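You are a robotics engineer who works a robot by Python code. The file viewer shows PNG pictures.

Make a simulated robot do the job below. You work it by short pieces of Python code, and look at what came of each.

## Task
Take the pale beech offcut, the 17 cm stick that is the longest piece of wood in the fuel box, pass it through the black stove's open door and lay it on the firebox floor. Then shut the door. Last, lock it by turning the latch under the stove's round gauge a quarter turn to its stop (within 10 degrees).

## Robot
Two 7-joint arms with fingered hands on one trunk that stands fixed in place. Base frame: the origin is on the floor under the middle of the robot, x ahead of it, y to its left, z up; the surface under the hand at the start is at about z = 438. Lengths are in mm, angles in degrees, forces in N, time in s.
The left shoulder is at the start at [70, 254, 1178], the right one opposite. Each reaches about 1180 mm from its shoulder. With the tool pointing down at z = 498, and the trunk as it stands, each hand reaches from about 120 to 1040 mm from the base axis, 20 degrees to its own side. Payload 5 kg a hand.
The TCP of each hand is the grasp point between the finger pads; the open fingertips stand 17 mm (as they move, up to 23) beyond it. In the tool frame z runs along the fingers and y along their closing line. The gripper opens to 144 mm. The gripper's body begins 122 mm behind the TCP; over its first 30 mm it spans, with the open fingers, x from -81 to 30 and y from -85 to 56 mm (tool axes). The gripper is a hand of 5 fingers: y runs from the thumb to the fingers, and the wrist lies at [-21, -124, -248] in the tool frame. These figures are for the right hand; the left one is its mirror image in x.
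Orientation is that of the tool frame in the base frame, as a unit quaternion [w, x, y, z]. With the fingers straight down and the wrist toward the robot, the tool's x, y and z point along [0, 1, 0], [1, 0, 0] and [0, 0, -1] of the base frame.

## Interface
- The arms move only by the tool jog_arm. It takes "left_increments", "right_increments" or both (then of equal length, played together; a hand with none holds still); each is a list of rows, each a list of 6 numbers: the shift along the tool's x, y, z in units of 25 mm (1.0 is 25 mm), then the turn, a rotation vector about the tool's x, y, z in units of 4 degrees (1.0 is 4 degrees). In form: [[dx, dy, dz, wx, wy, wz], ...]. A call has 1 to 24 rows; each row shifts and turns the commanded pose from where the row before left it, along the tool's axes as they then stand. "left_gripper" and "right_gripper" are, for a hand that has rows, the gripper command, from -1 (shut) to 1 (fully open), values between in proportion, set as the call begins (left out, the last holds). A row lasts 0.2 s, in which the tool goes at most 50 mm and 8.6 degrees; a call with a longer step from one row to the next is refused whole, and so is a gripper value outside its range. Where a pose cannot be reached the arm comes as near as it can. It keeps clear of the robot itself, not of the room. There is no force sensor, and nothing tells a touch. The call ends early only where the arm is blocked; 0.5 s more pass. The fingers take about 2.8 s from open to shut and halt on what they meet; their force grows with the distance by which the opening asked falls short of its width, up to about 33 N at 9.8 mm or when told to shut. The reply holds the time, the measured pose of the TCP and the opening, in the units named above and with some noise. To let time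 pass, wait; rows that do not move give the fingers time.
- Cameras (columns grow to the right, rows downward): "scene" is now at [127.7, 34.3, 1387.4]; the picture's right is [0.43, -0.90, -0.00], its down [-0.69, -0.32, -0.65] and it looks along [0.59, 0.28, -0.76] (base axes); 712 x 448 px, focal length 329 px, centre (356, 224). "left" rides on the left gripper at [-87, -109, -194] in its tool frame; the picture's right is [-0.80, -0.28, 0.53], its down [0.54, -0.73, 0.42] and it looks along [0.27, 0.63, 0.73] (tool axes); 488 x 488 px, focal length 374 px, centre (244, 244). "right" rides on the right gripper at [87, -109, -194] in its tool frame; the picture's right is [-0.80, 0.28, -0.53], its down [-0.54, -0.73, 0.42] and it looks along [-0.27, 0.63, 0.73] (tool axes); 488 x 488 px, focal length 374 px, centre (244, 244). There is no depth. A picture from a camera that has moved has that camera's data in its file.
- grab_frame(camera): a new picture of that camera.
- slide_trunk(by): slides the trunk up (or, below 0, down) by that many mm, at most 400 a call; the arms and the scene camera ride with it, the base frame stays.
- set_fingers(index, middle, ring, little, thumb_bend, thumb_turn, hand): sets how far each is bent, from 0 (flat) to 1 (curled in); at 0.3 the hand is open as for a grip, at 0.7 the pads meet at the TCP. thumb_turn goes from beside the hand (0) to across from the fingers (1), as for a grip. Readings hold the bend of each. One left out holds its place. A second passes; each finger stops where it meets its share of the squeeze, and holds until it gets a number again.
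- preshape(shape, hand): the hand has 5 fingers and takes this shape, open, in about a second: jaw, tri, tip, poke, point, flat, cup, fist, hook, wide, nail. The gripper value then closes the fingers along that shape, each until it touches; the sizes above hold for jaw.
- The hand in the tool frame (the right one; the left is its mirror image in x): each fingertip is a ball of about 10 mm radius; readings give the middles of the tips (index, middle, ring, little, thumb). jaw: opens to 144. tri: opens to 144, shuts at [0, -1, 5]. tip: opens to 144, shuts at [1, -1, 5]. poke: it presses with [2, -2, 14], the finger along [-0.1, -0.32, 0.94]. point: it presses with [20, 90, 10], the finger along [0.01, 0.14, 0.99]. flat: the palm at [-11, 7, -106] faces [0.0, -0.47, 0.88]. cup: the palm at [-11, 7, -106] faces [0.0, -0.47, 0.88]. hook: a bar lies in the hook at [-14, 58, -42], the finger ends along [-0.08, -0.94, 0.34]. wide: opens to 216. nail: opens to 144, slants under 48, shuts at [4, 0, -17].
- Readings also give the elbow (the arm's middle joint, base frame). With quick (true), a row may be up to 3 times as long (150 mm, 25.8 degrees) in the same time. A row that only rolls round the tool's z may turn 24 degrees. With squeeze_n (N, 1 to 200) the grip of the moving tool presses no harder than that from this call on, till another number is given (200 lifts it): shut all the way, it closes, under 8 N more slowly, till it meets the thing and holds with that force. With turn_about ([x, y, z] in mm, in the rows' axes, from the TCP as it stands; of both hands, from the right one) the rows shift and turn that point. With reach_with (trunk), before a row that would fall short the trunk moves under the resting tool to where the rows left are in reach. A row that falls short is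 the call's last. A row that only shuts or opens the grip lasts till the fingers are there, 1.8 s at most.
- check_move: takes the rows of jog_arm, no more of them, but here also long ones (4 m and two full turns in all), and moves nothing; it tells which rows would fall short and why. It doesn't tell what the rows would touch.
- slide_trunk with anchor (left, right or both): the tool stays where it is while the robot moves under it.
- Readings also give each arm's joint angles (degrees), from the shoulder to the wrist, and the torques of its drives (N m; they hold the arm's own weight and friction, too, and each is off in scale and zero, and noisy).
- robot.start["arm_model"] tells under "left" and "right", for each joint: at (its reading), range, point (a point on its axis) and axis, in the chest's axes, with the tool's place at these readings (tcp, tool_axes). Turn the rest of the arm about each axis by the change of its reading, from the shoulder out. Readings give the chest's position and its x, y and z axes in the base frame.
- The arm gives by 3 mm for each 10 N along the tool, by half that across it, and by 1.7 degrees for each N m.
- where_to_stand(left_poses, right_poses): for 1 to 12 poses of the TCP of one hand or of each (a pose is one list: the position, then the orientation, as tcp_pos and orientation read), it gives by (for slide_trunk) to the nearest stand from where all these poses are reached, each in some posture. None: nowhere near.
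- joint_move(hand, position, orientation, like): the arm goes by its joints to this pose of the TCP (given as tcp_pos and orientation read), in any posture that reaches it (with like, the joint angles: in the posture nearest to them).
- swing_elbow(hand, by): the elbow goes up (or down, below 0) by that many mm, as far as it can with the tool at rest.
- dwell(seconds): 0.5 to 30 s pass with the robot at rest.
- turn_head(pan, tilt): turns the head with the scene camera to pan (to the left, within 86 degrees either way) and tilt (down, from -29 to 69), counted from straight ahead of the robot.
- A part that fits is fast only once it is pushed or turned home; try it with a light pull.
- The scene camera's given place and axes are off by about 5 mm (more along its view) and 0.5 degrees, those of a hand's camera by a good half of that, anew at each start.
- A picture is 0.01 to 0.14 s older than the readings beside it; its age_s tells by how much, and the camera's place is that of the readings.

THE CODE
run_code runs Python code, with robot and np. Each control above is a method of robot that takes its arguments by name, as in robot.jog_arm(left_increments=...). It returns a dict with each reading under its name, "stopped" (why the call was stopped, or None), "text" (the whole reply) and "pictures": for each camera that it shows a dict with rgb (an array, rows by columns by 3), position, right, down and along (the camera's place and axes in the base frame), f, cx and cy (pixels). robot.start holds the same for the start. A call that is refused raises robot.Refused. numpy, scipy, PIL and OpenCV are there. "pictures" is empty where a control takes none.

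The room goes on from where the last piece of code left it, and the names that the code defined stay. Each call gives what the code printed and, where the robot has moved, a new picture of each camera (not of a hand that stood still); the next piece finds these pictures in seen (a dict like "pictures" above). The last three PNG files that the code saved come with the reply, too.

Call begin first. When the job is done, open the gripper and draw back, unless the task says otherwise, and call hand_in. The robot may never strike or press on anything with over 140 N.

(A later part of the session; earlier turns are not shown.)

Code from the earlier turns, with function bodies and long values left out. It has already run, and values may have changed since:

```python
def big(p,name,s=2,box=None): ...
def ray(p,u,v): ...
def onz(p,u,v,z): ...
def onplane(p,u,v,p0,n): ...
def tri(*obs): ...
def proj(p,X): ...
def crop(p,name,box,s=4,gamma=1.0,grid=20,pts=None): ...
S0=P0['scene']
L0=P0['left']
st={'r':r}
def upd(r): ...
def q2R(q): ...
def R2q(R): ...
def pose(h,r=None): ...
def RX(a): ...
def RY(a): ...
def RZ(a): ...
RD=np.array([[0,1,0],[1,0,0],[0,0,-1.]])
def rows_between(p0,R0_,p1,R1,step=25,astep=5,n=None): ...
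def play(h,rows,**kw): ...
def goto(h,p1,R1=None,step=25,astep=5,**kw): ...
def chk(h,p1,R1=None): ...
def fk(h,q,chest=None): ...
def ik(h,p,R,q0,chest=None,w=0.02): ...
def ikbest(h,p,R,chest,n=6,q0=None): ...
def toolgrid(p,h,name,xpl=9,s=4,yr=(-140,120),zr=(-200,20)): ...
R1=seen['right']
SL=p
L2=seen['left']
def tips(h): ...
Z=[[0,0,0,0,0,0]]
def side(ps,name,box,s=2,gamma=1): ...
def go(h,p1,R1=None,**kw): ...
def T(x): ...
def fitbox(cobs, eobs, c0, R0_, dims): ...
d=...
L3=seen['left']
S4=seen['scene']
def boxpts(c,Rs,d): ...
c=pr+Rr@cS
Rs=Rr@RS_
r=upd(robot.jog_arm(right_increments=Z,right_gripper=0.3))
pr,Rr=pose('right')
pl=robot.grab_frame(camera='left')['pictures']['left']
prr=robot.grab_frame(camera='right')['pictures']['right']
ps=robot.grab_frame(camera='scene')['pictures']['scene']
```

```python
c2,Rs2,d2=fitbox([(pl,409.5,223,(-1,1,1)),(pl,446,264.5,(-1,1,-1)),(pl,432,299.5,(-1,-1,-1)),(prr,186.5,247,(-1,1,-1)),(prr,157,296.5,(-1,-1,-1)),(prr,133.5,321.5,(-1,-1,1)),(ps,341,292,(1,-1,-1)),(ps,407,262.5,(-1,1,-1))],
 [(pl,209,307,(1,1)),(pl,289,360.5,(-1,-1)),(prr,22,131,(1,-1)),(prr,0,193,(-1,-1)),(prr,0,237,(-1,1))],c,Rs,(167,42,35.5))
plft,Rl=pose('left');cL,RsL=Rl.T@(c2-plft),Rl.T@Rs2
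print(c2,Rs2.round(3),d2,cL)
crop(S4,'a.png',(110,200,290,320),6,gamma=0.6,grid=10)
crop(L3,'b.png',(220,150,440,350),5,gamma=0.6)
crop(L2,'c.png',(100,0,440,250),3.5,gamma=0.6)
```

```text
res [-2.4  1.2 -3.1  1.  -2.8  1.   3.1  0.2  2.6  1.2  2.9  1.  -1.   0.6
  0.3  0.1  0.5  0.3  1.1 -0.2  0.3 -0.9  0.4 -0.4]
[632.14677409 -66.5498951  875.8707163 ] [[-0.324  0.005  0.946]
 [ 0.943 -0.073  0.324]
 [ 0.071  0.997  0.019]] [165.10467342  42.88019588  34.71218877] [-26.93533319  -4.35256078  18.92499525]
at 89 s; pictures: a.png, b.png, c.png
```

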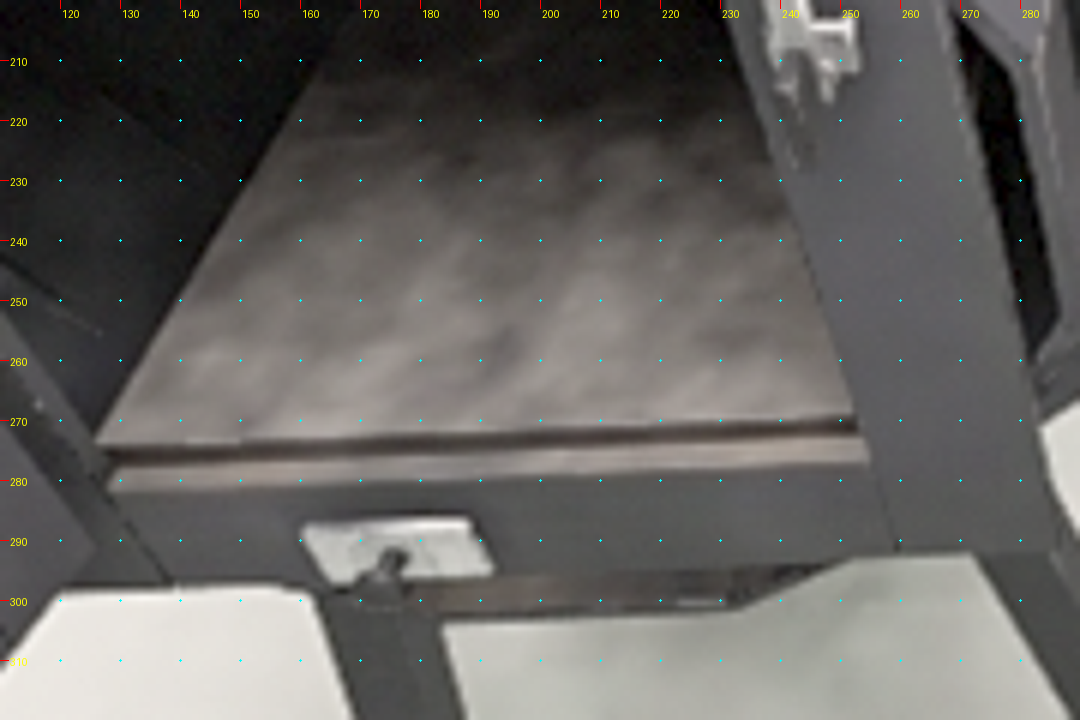

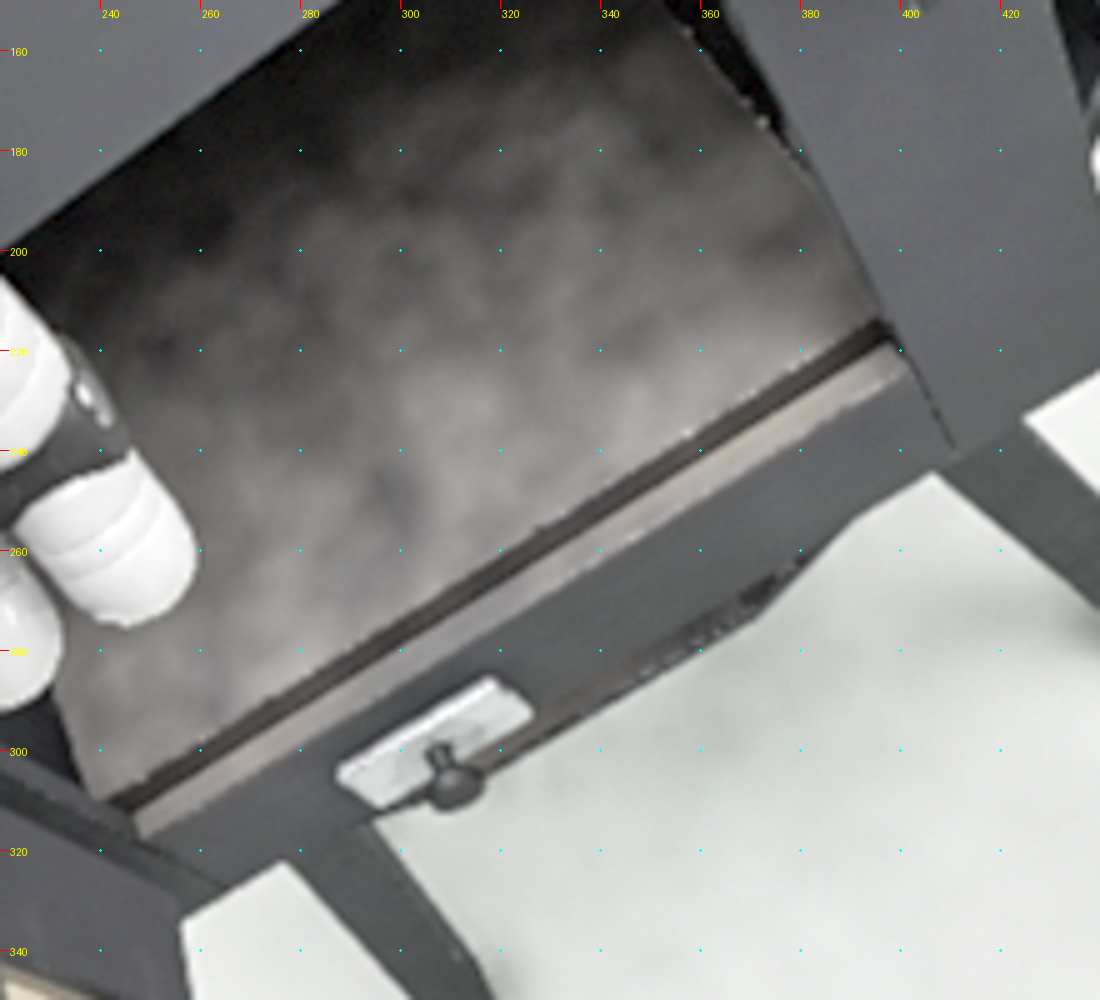

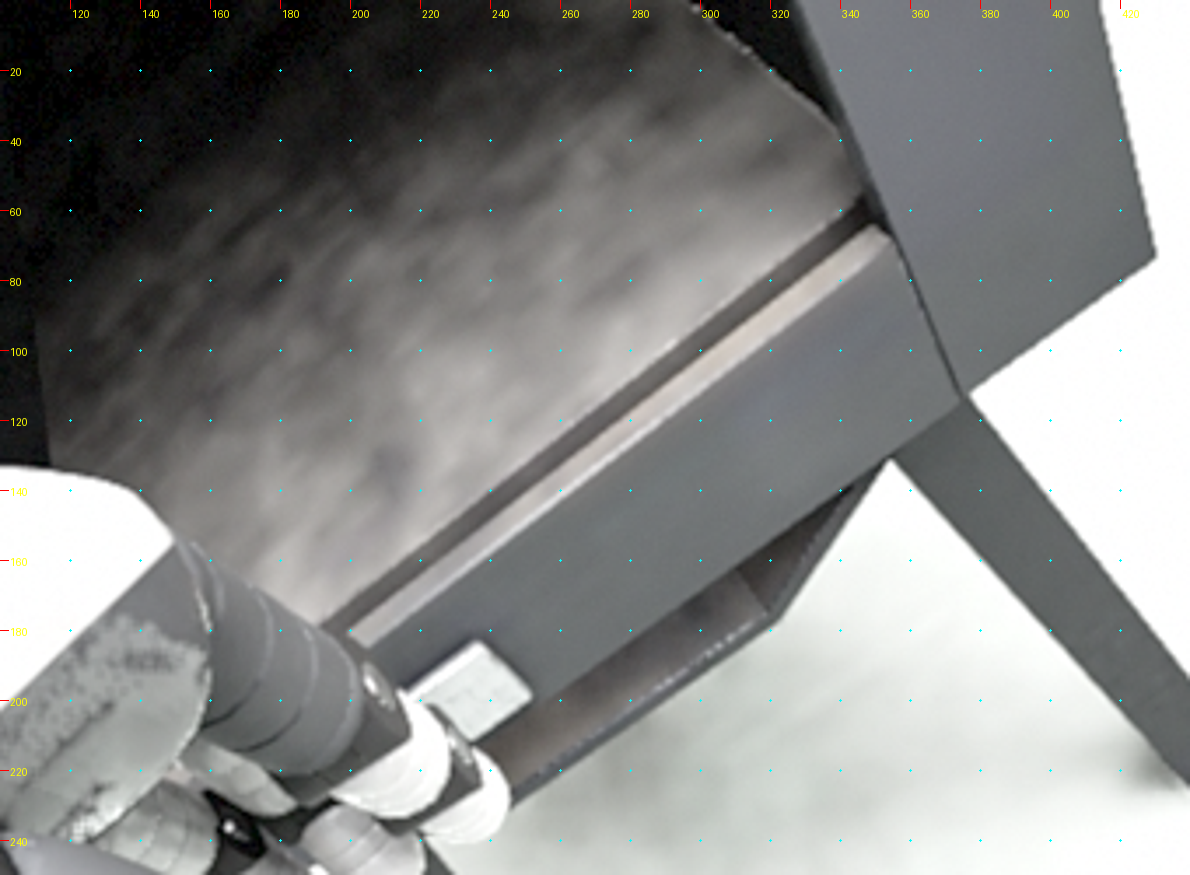

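```python
print('spot',tri((L3,299,250),(L2,211,135),(L0,288,218)),tri((L3,299,250),(L2,211,135),(S4,192,258)))
print('sill R front',tri((L3,401.5,224.5),(L2,354.5,68.5),(L0,401,179)),tri((L3,401.5,224.5),(L2,354.5,68.5),(S4,255,277),(S0,381,199.5)))
print('sill L front',tri((L3,249,317.5),(S4,128,282),(S0,277,165),(R1,162,53.5)))
print('plate BR',tri((L2,430,73.5),(L0,454.5,178),(S0,405,225)))
print('floor FL',tri((S4,125.5,274),(S0,277,158.5),(R1,172,52.5)))
for z in (685,690,695,700,705):
    print(z,'floor edge',onz(L3,300,274,z).round(),onz(L2,280,109,z).round(),onz(L0,320,220,z).round(),onz(S4,200,272,z).round(),onz(R1,174.5,96,z).round())
    print(z,'sill front',onz(L3,300,285,z).round(),onz(L2,280,124.5,z).round(),onz(S4,200,279.5,z).round())
# door
print('door top free',tri((S0,79,143),(SL,566/1.5,236/1.5),(S4,50,197)))
crop(SL,'a.png',(360,130,540,280),6,gamma=0.6,grid=10)
crop(S4,'b.png',(0,150,180,448),4,gamma=0.6,grid=20)
```

```text
spot (array([853.8, 464.4, 702. ]), [0.7, 3.0, 3.0]) (array([847.5, 463. , 710.5]), [0.9, 4.5, 4.1])
sill R front (array([780.2, 265.7, 699.5]), [3.1, 2.8, 4.1]) (array([778.8, 264.7, 697.1]), [2.8, 1.8, 2.1, 2.0])
sill L front (array([775.3, 628.2, 703.1]), [1.0, 3.3, 1.8, 1.3])
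plate BR (array([783.3, 180.5, 615.7]), [2.5, 1.5, 2.4])
floor FL (array([808.7, 652.4, 699.9]), [2.9, 2.9, 3.7])
685 floor edge [812. 490. 685.] [825. 361. 685.] [818. 418. 685.] [814. 441. 685.] [814. 491. 685.]
685 sill front [789. 500. 685.] [798. 372. 685.] [785. 432. 685.]
690 floor edge [809. 489. 690.] [818. 361. 690.] [814. 417. 690.] [810. 438. 690.] [811. 485. 690.]
690 sill front [787. 499. 690.] [791. 372. 690.] [781. 429. 690.]
695 floor edge [806. 487. 695.] [811. 361. 695.] [810. 417. 695.] [806. 435. 695.] [809. 479. 695.]
695 sill front [784. 498. 695.] [785. 372. 695.] [777. 427. 695.]
700 floor edge [803. 486. 700.] [804. 361. 700.] [807. 417. 700.] [802. 432. 700.] [806. 473. 700.]
700 sill front [781. 496. 700.] [779. 372. 700.] [773. 424. 700.]
705 floor edge [800. 485. 705.] [798. 361. 705.] [803. 416. 705.] [797. 429. 705.] [803. 467. 705.]
705 sill front [778. 495. 705.] [772. 372. 705.] [769. 421. 705.]
door top free (array([  54.6,  -84.1, 1495.6]), [46.2, 40.1, 33.8])
at 89 s; pictures: a.png, b.png
```

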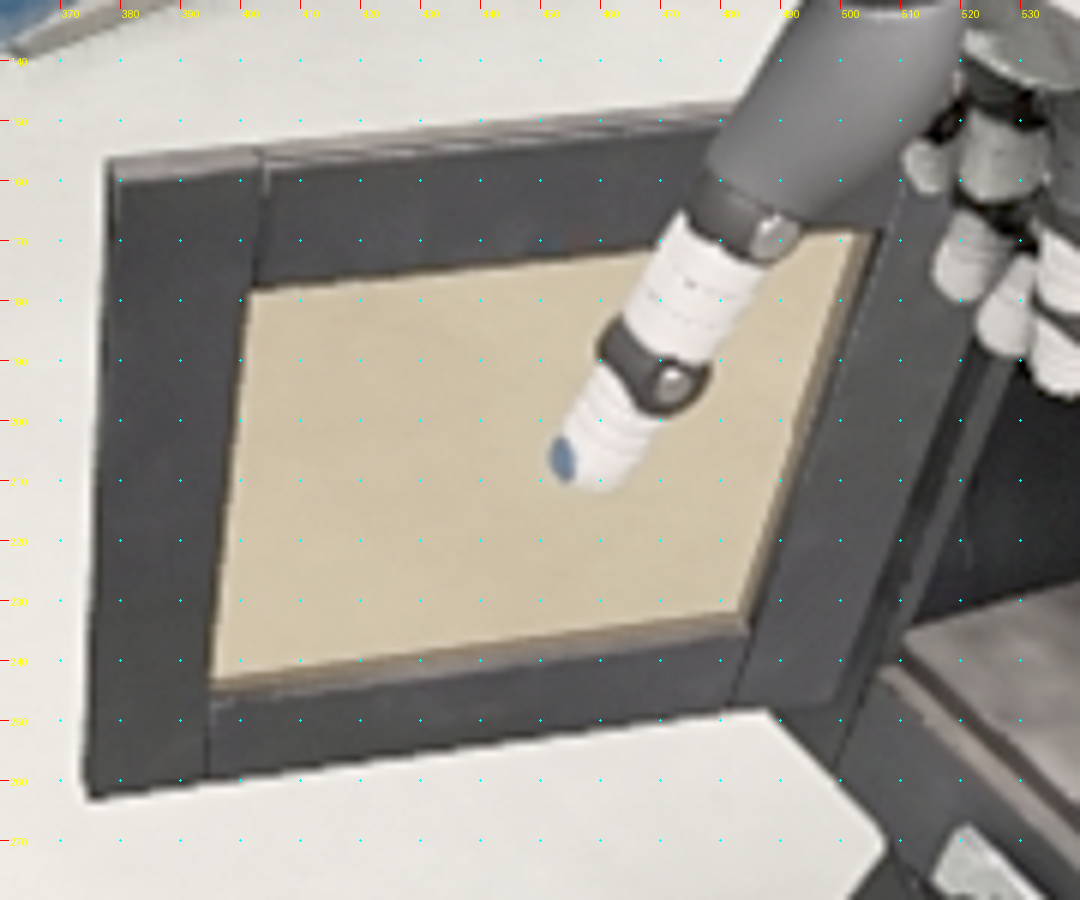

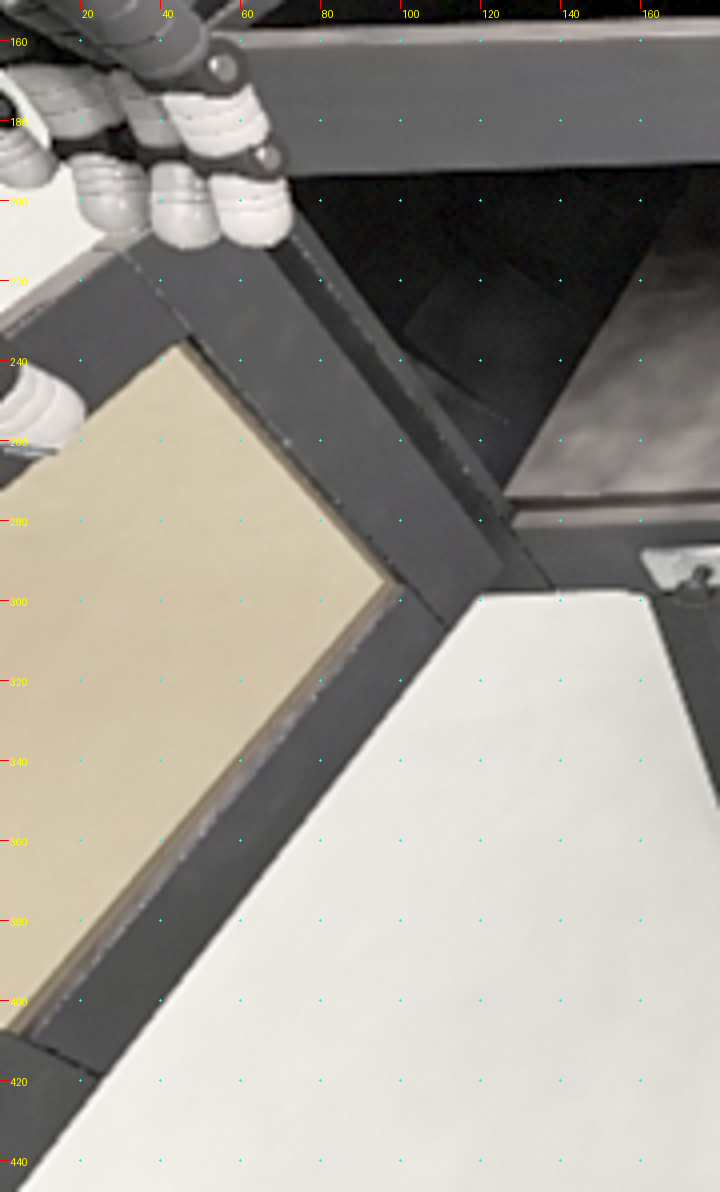

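```python
def left_for_stick(cw,psi):
    a=np.array([-np.sin(np.radians(psi)),np.cos(np.radians(psi)),0]);u=np.array([0,0,1.])
    Rt=np.column_stack([a,u,np.cross(a,u)])@RsL.T
    return np.array(cw,float)-Rt@cL,Rt
pF,RF=left_for_stick([910,420,722.5],35)
print(pF,RF.round(2),'wrist',pF+RF@[21,-124,-248],'cam',pF+RF@[-87,-109,-194])
print('tips',((np.array(st['r']['left_fingertips'])@RF.T)+pF).round())
p1,R1_=left_for_stick([620,170,810],28)
go('left',p1,R1_,step=25,astep=3)
p1,R1_=left_for_stick([650,420,765],35)
go('left',p1,R1_,step=25,astep=3)
r=upd(robot.turn_head(pan=25,tilt=42))
```

```text
[896.28086367 449.24643193 730.18400432] [[-0.51  0.84  0.19]
 [ 0.78  0.54 -0.31]
 [-0.37 -0.01 -0.93]] wrist [733.71824853 475.48464019 954.25085279] cam [811.72027467 382.71933341 943.51391772]
tips [[920. 454. 728.]
 [908. 472. 719.]
 [894. 492. 716.]
 [880. 513. 724.]
 [873. 432. 726.]]
left at [609.8 201.9 817.3] err [-0.1  1.2 -0.4] ang 0.3 q [32.8, 56.5, -57.3, 131.9, 18.9, -77.4, 100.8] elbow [239.6, 626.7, 1025.0] w 30.3
left at [639.  450.7 775.6] err [2.7 1.5 2.9] ang 0.3 q [23.4, 78.6, -51.8, 118.5, 25.4, -47.7, 101.7] elbow [137.8, 705.5, 1149.6] w 30.8
at 95 s; pictures: scene, left
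```

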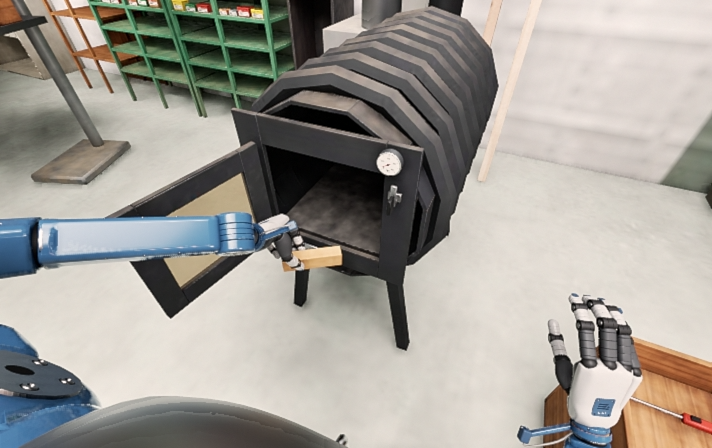

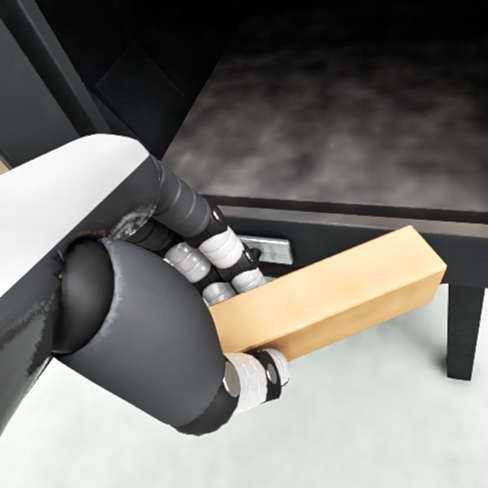

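```python
S5=seen['scene'];L5=seen['left']
print('door bot free',tri((S0,164,254),(S5,169,317),(SL,374.5,263)))
def segdist(P,A,B):
    t=np.clip((P-A)@(B-A)/((B-A)@(B-A)),0,1);return np.linalg.norm(P-A-t*(B-A))
def armclear(h,pts):
    J=fk(h,st['r'][h+'_joint angles'])[2]
    return [round(min(segdist(P,J[1],J[3]),segdist(P,J[3],J[5]))) for P in pts]
doorpts=[np.array([366,712,1025.]),np.array([560,680,1025.])]
p1,R1_=left_for_stick([740,420,748],35); go('left',p1,R1_,step=18);print(armclear('left',doorpts))
p1,R1_=left_for_stick([830,420,743],35); go('left',p1,R1_,step=15);print(armclear('left',doorpts))
```

```text
door bot free (array([358.5, 687.9, 702.6]), [1.1, 3.8, 2.7])
left at [723.2 445.7 754.5] err [-3.1 -3.5 -1.2] ang 0.3 q [31.9, 68.4, -53.7, 106.1, 31.4, -48.6, 90.9] elbow [194.0, 678.7, 1093.0] w 30.5
[117, 181]
left at [819.5 449.3 750.6] err [ 3.2  0.1 -0.1] ang 0.1 q [39.7, 58.4, -54.4, 91.3, 36.3, -48.6, 80.4] elbow [255.1, 635.6, 1057.6] w 30.5
[108, 152]
at 100 s; pictures: scene, left
```

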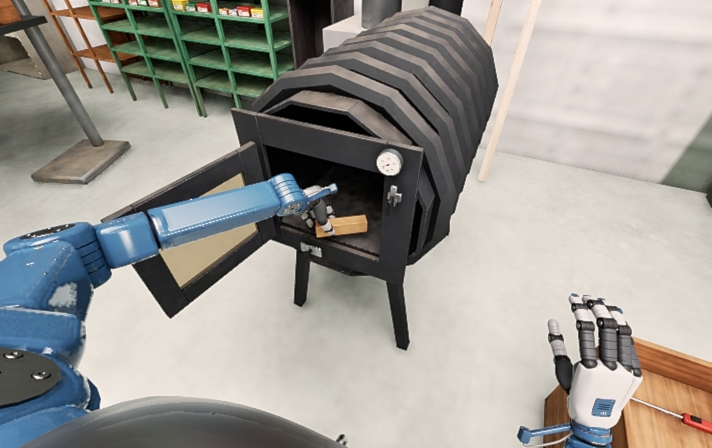

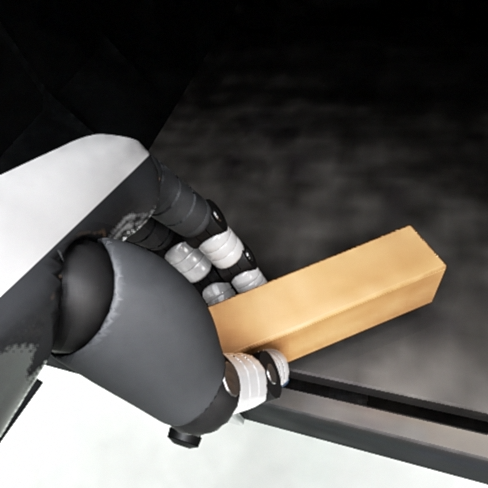

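```python
doorpts=[np.array([359,688,1030.]),np.array([560,665,1030.]),np.array([359,688,950.])]
print(armclear('left',doorpts))
r=upd(robot.swing_elbow(hand='left',by=-70));print(r['left_elbow'],r['left_tcp_pos'],armclear('left',doorpts))
p1,R1_=left_for_stick([908,415,735],35); go('left',p1,R1_,step=12);print(armclear('left',doorpts))
print(st['r']['left_joint torques'])
ps=robot.grab_frame(camera='scene')['pictures']['scene'];crop(ps,'a.png',(220,110,430,290),5,gamma=0.6,grid=0)
```

```text
[83, 139, 123]
[239.3, 602.0, 992.1] [819.3, 449.5, 750.5] [121, 159, 120]
left at [892.9 445.2 742.2] err [-1.4  1.  -0.5] ang 0.1 q [36.0, 43.1, -35.4, 77.4, 34.2, -53.4, 61.5] elbow [300.3, 557.2, 983.1] w 29.9
[145, 163, 140]
[42.7, 18.38, 14.56, 16.33, -1.49, 2.04, 0.14]
at 103 s; pictures: scene, left, a.png
```

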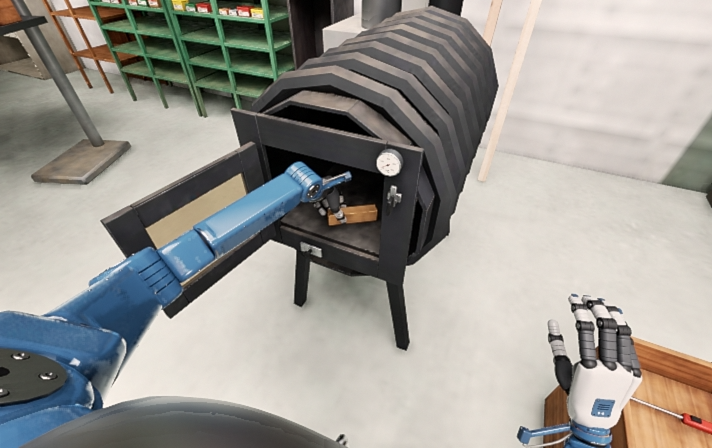

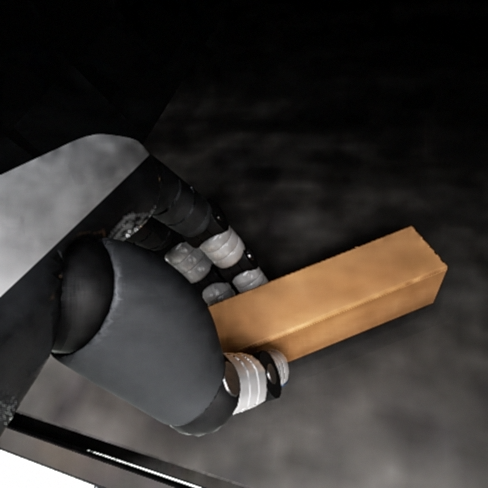

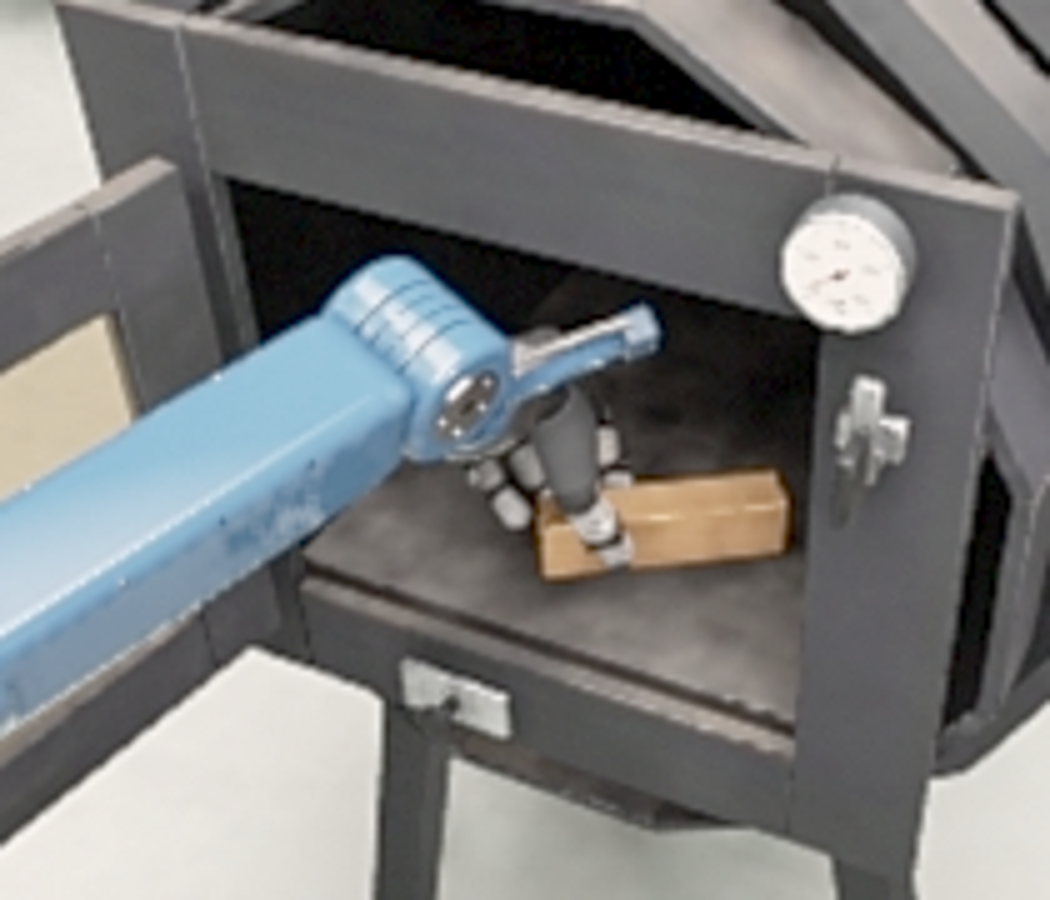

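```python
p1,R1_=left_for_stick([916,415,729],35); go('left',p1,R1_,step=4)
def shift(h,v,n=1,**kw):
    _,R=pose(h); dd=R.T@np.array(v,float)/25/n
    return play(h,[[float(dd[0]),float(dd[1]),float(dd[2]),0,0,0]]*n,**kw)
def stick_now():
    t,R=pose('left');return t+R@cL
print(stick_now().round(1),st['r']['left_joint torques'])
base=np.array(st['r']['left_joint torques'])
for i in range(5):
    r=shift('left',[0,0,-2]);tq=np.array(r['left_joint torques'])
    print(stick_now().round(1),(tq-base).round(1),r['left_gripper_width'])
    if (tq-base)[0]<-5: break
```

```text
left at [902.3 445.3 737.2] err [0.  1.1 0.5] ang 0.2 q [36.7, 41.9, -35.7, 75.3, 33.7, -52.4, 60.8] elbow [308.6, 553.6, 982.2] w 29.9
[916.  416.  729.5] [43.27, 17.24, 14.24, 16.77, -1.61, 2.0, 0.2]
[916.4 415.2 727.3] [ 0.7 -0.  -0.6 -0.7  0.3  0.  -0.1] 30.2
[913.3 415.  724. ] [ 0.5  0.3 -0.4 -0.5  0.3 -0.  -0.1] 30.2
[915.5 414.6 724.2] [-0.2 -0.2 -0.5 -0.6  0.2  0.  -0.1] 30.2
[917.  415.2 721.3] [-0.4  0.2 -0.5  0.1  0.2  0.  -0. ] 30.2
[915.7 414.  721.3] [-2.3  0.7 -1.4 -1.6  0.2 -0.4 -0.1] 30.2
at 107 s; pictures: scene, left
```

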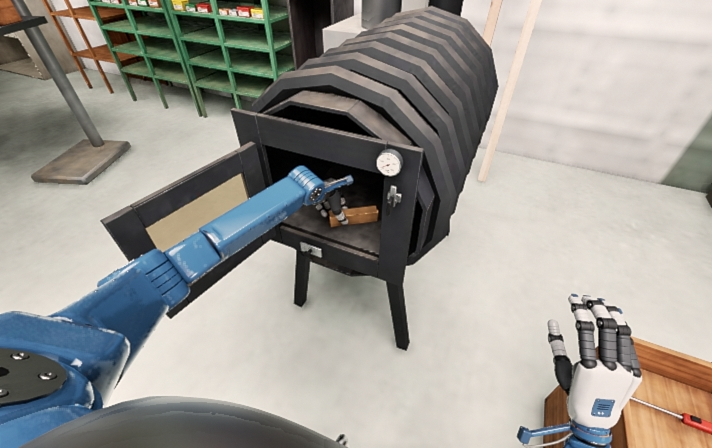

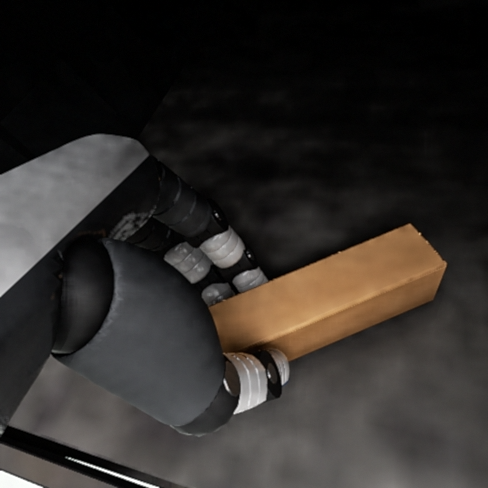

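```python
r=shift('left',[0,0,-1]);print(stick_now().round(1),(np.array(r['left_joint torques'])-base).round(1))
La=robot.grab_frame(camera='left')['pictures']['left']
r=upd(robot.jog_arm(left_increments=Z*2,left_gripper=-0.4))
r=upd(robot.jog_arm(left_increments=Z*2,left_gripper=-0.05))
print(r['left_gripper_width'],tips('left'),(np.array(r['left_joint torques'])-base).round(1))
```

```text
[915.7 414.2 721.2] [-4.  -0.  -2.1 -3.6  0.1 -0.6 -0.3]
66.7 [[944.3 459.6 724.2]
 [932.2 478.5 714.1]
 [920.2 498.9 712.1]
 [908.7 521.6 721.4]
 [865.4 418.8 723.7]] [-1.3  0.2 -1.1 -0.9  0.1 -0.2 -0.1]
at 111 s; pictures: scene, left
```

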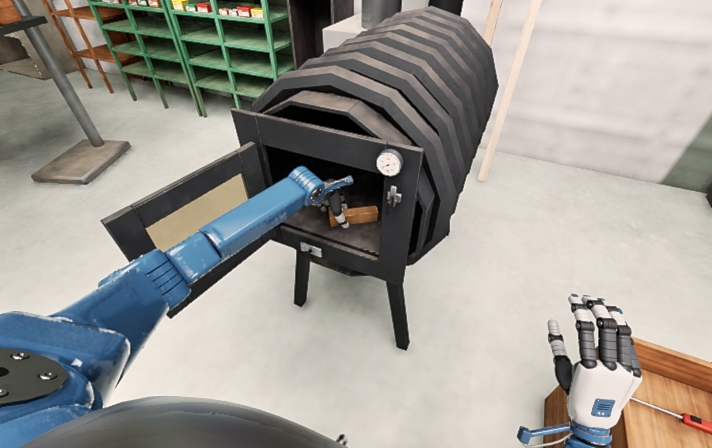

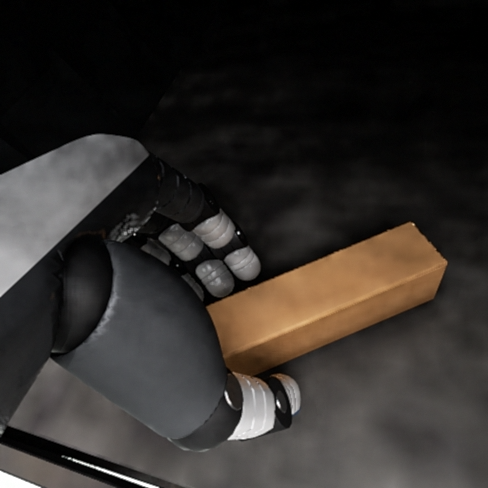

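```python
t,R=pose('left');R2_=RY(-13)@R
print('wrist',t+[0,0,48]+R2_@[21,-124,-248],'cam',t+[0,0,48]+R2_@[-87,-109,-194])
go('left',t+[-2,0,48],R2_,step=8,astep=3);print(tips('left'),armclear('left',doorpts))
go('left',t+[-130,-10,55],R2_,step=15);print(armclear('left',doorpts))
```

```text
wrist [692.82976007 470.55270359 955.59741083] cam [771.08323647 377.65712234 962.79493918]
left at [901.1 443.5 775.1] err [ 1.  -0.7  0.7] ang 0.3 q [28.8, 44.1, -30.0, 84.1, 23.3, -43.2, 69.1] elbow [264.2, 567.5, 964.0] w 66.8
[[942.7 459.1 782.4]
 [933.1 477.9 769.8]
 [921.7 498.2 765.1]
 [908.3 521.  771.5]
 [866.1 417.9 764.3]] [153, 174, 137]
left at [771.1 433.3 781.6] err [-1.  -0.9  0.2] ang 0.3 q [10.8, 53.6, -23.0, 105.4, 17.1, -46.6, 81.2] elbow [157.0, 620.8, 975.7] w 66.8
[148, 201, 138]
at 115 s; pictures: scene, left
```

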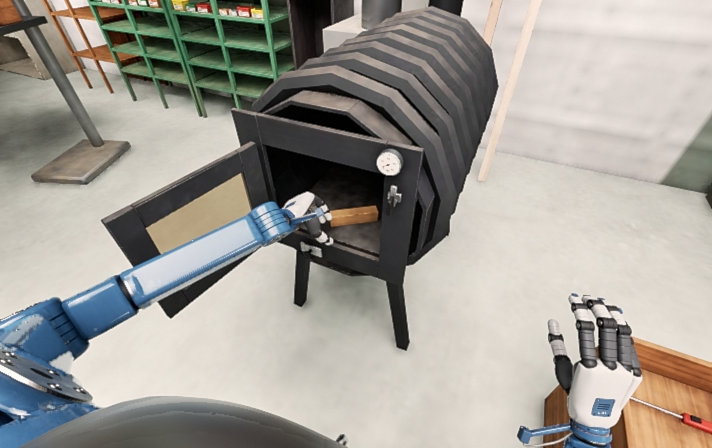

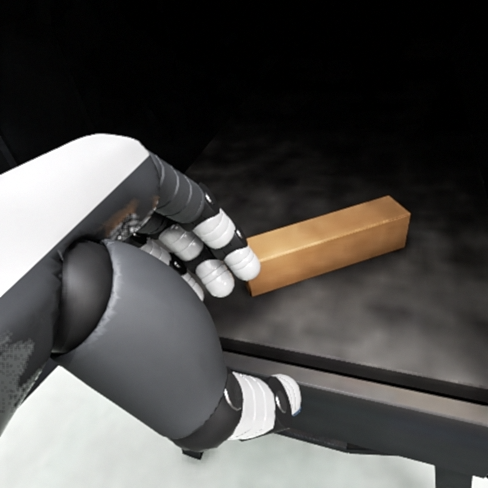

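```python
L6=seen['left']
print([onz(L6,*uv,701).round() for uv in [(252,296),(407,246)]])
go('left',[600,430,830],RZ(20)@RY(-10)@RD,step=25,astep=4);print(armclear('left',doorpts))
L7=robot.grab_frame(camera='left')['pictures']['left'];big(L7,'a.png',1.5)
r=upd(robot.slide_trunk(by=130));print(r['left_tcp_pos'],r['left_elbow'],r['right_tcp_pos'])
go('left',[590,500,1130],RY(-10)@RD,step=30,astep=4);print(armclear('left',doorpts))
```

```text
[array([859., 470., 701.]), array([955., 334., 701.])]
left at [600.2 432.5 828.9] err [ 0.2  2.5 -1.1] ang 0.5 q [5.7, 70.3, -26.7, 131.1, 16.6, -72.2, 74.9] elbow [118.4, 688.3, 1085.0] w 66.9
[168, 285, 203]
[600.1, 433.1, 958.6] [118.3, 690.1, 1212.9] [668.3, -195.2, 995.5]
left at [ 589.1  499.5 1131.7] err [-0.9 -0.5  1.7] ang 0.3 q [8.3, 113.7, -27.3, 130.9, 44.8, -29.3, 71.7] elbow [74.2, 690.2, 1560.5] w 66.9
[371, 384, 443]
at 122 s; pictures: scene, right, left, a.png
```

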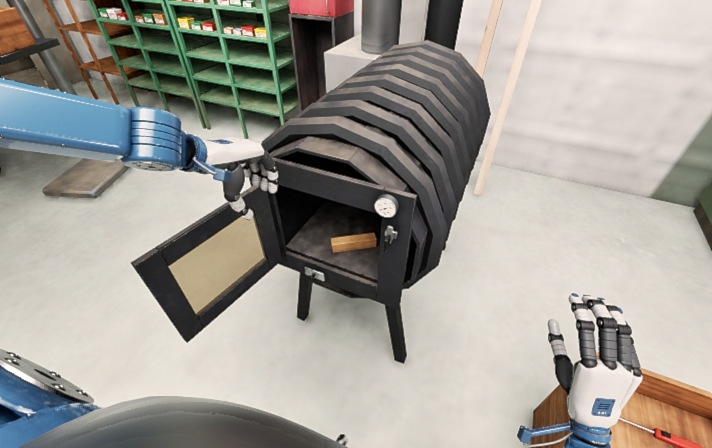

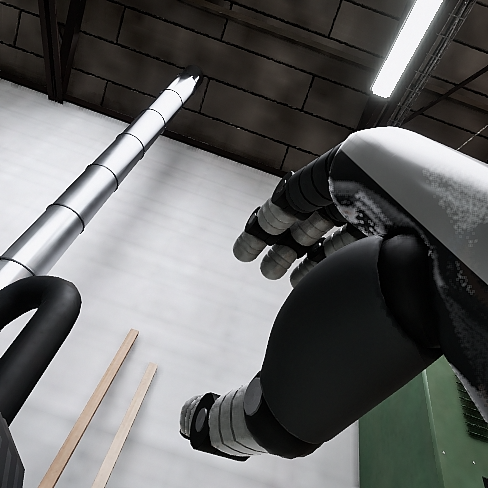

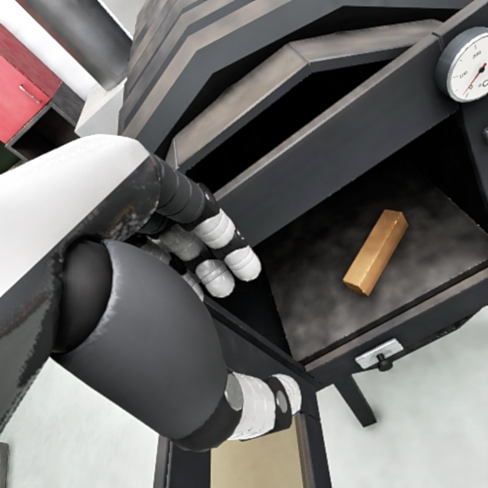

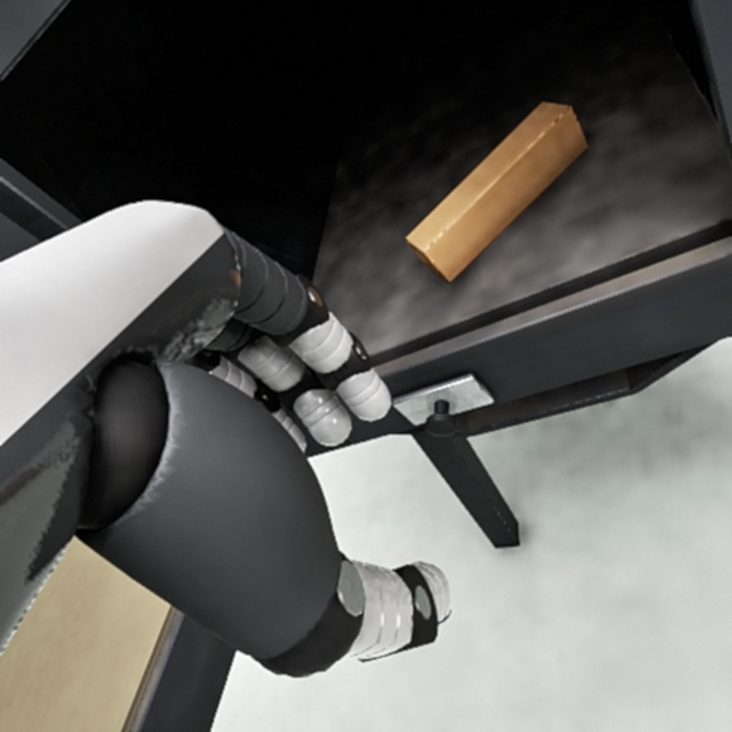

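```python
S6=seen['scene'];L8=seen['left']
r=upd(robot.swing_elbow(hand='left',by=-380));print(r['left_elbow'],r['left_joint angles'],r['left_tcp_pos'])
go('left',[480,880,1130],RZ(-15)@RY(5)@RD,step=30,astep=4);print(armclear('left',doorpts))
r=upd(robot.turn_head(pan=45,tilt=45))
```

```text
[35.5, 717.9, 1322.5] [130.6, 101.2, -129.8, 131.0, 56.2, -56.1, 40.2] [589.3, 500.5, 1131.3]
left at [ 481.2  880.8 1129.9] err [ 1.2  0.8 -0.1] ang 0.5 q [126.3, 104.1, -113.5, 78.4, 100.3, -75.2, -40.8] elbow [13.9, 718.3, 1326.1] w 67.0
[389, 480, 458]
at 133 s; pictures: scene, left
```

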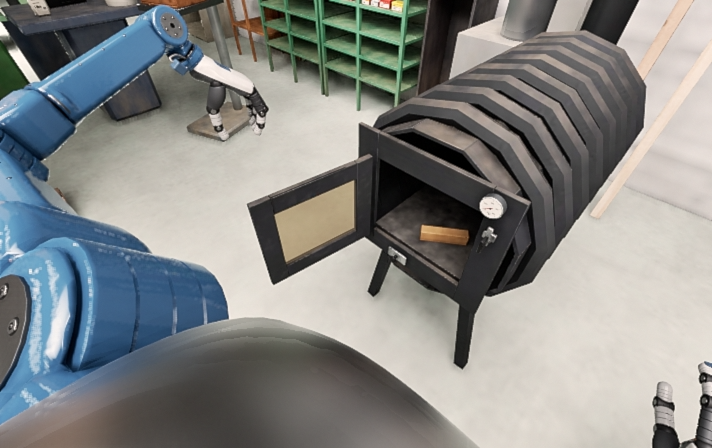

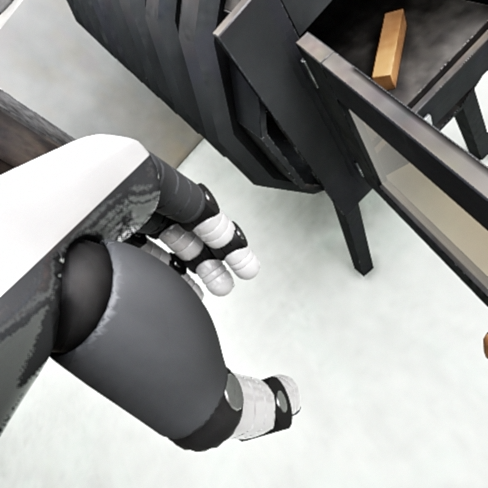

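```python
S7=seen['scene'];L9=seen['left']
go('left',[400,900,1130],RZ(-55)@RY(5)@RD,step=30,astep=5)
L10=robot.grab_frame(camera='left')['pictures']['left']
go('left',[480,900,1090],RZ(-85)@RY(-5)@RD,step=30,astep=5)
L11=robot.grab_frame(camera='left')['pictures']['left']
crop(L10,'a.png',(150,0,488,400),3,gamma=0.7)
crop(L11,'b.png',(100,0,488,400),3,gamma=0.7)
```

```text
left at [ 399.1  900.3 1129.1] err [-0.9  0.3 -0.9] ang 0.3 q [126.8, 102.2, -113.3, 66.5, 110.5, -97.3, -85.9] elbow [26.9, 718.2, 1332.5] w 67.0
left at [ 479.   901.  1091.3] err [-1.   1.   1.3] ang 0.3 q [96.5, 73.1, -121.3, 25.0, 144.1, -111.0, -131.8] elbow [234.9, 694.9, 1381.9] w 67.0
at 137 s; pictures: scene, left, a.png, b.png
```

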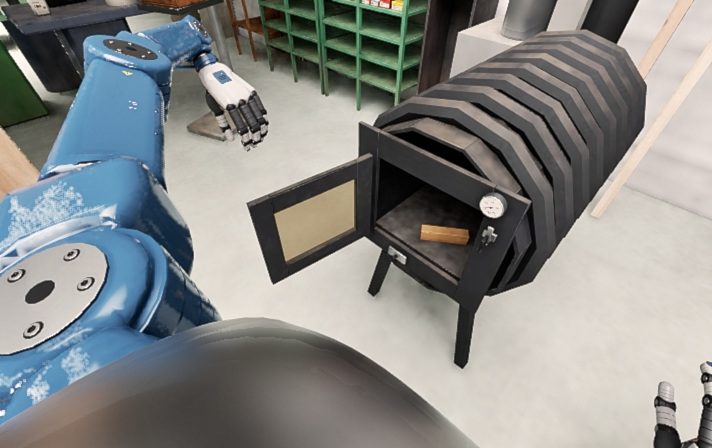

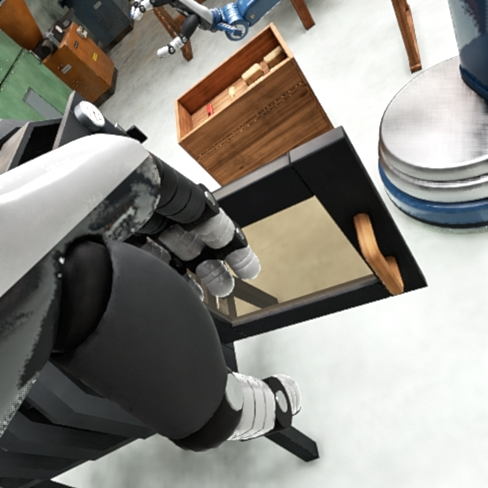

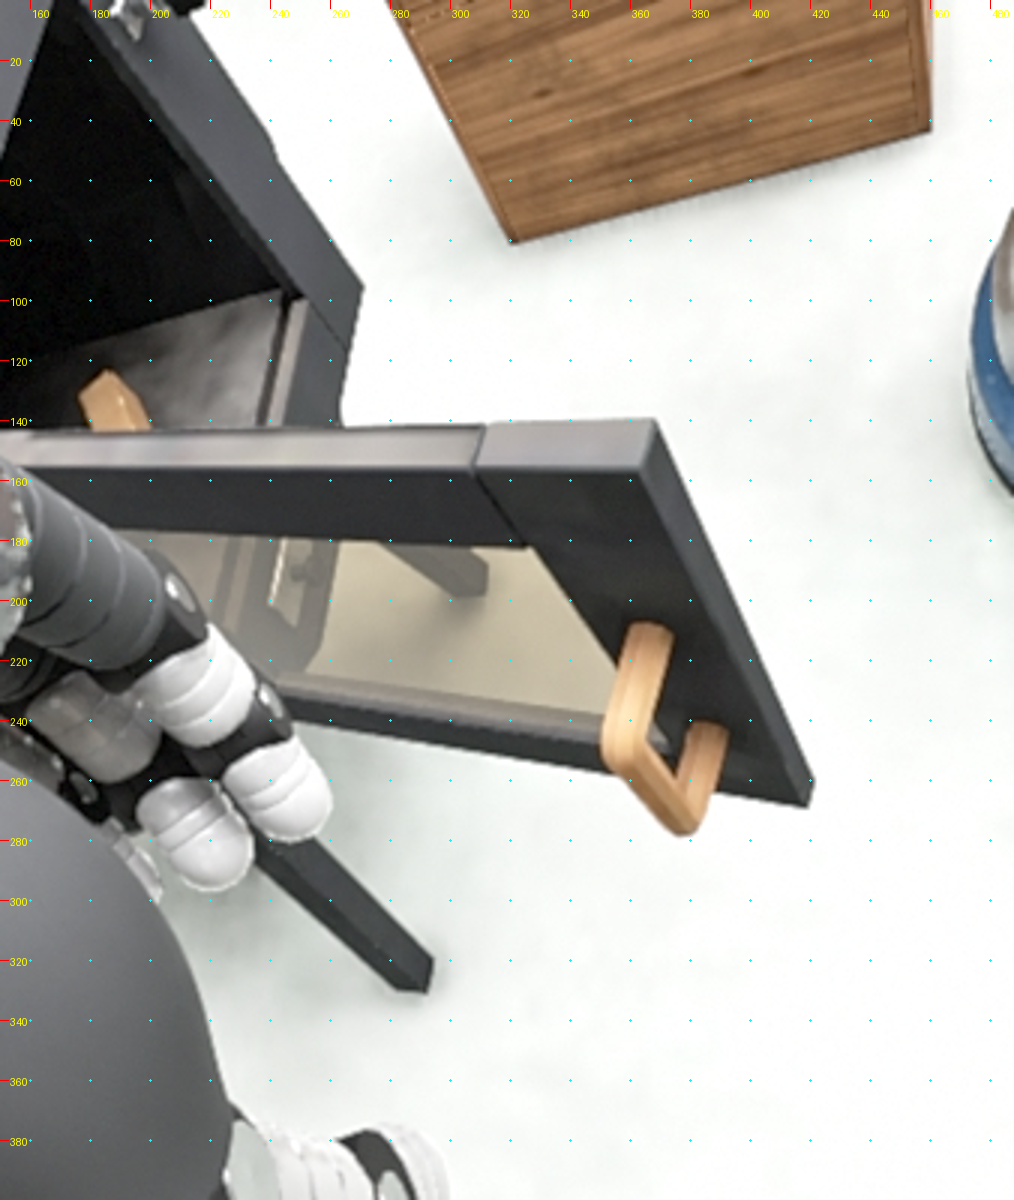

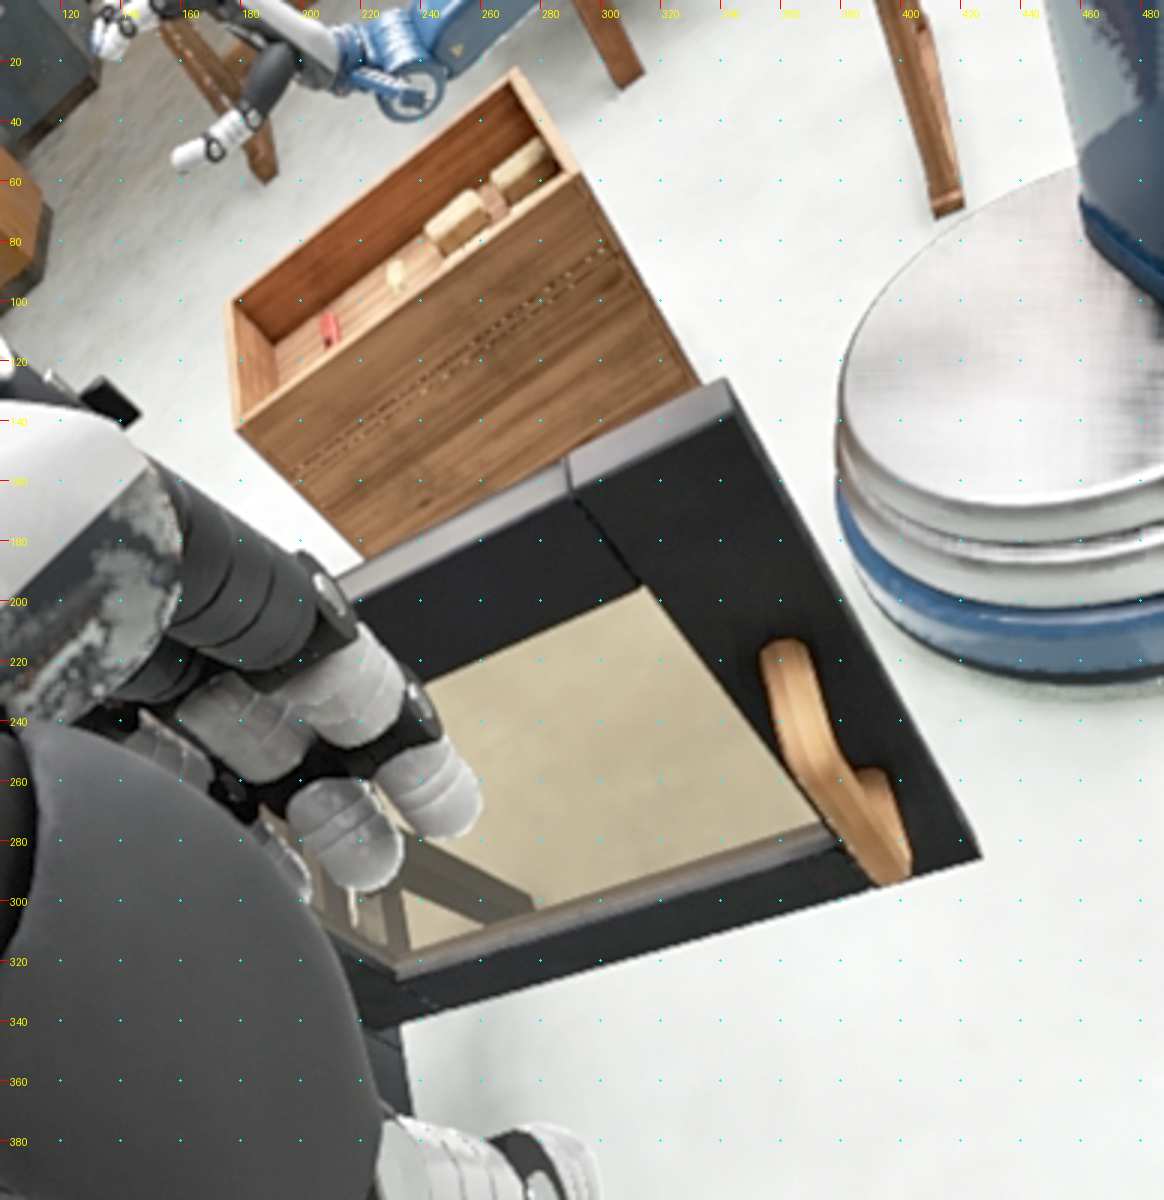

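```python
print('top free inner',tri((L10,368,139.5),(L11,342,125.5)))
print('top free outer',tri((L10,363,156.5),(L11,343,138)))
print('bot free outer',tri((L10,419.5,269),(L11,427.5,286)))
print('pane top corner',tri((L10,326,182),(L11,314.5,195)))
print('handle top foot',tri((L10,366.5,210),(L11,361,217)))
print('handle top bend',tri((L10,358,246),(L11,369,248)))
print('handle bot bend',tri((L10,377,273),(L11,396,289)))
print('handle bot foot',tri((L10,386,244),(L11,389,260)))
crop(L9,'a.png',(270,10,420,220),6,gamma=0.6,grid=10)
crop(S7,'b.png',(230,110,410,300),6,gamma=0.6,grid=10)
crop(L8,'c.png',(150,260,370,488),5,gamma=0.5,grid=10)
```

```text
top free inner (array([ 366. ,  704. , 1028.4]), [1.3, 1.3])
top free outer (array([ 370.6,  720.2, 1026.6]), [0.3, 0.3])
bot free outer (array([367.7, 720.1, 677.3]), [1.4, 1.4])
pane top corner (array([426.8, 711.5, 972.2]), [1.4, 1.4])
handle top foot (array([396.9, 718.2, 906.8]), [1.5, 1.5])
handle top bend (array([404.3, 764.8, 906.7]), [0.1, 0.1])
handle bot bend (array([406. , 765.6, 797.1]), [1.4, 1.4])
handle bot foot (array([396. , 721.5, 798.4]), [1.5, 1.5])
at 137 s; pictures: a.png, b.png, c.png
```

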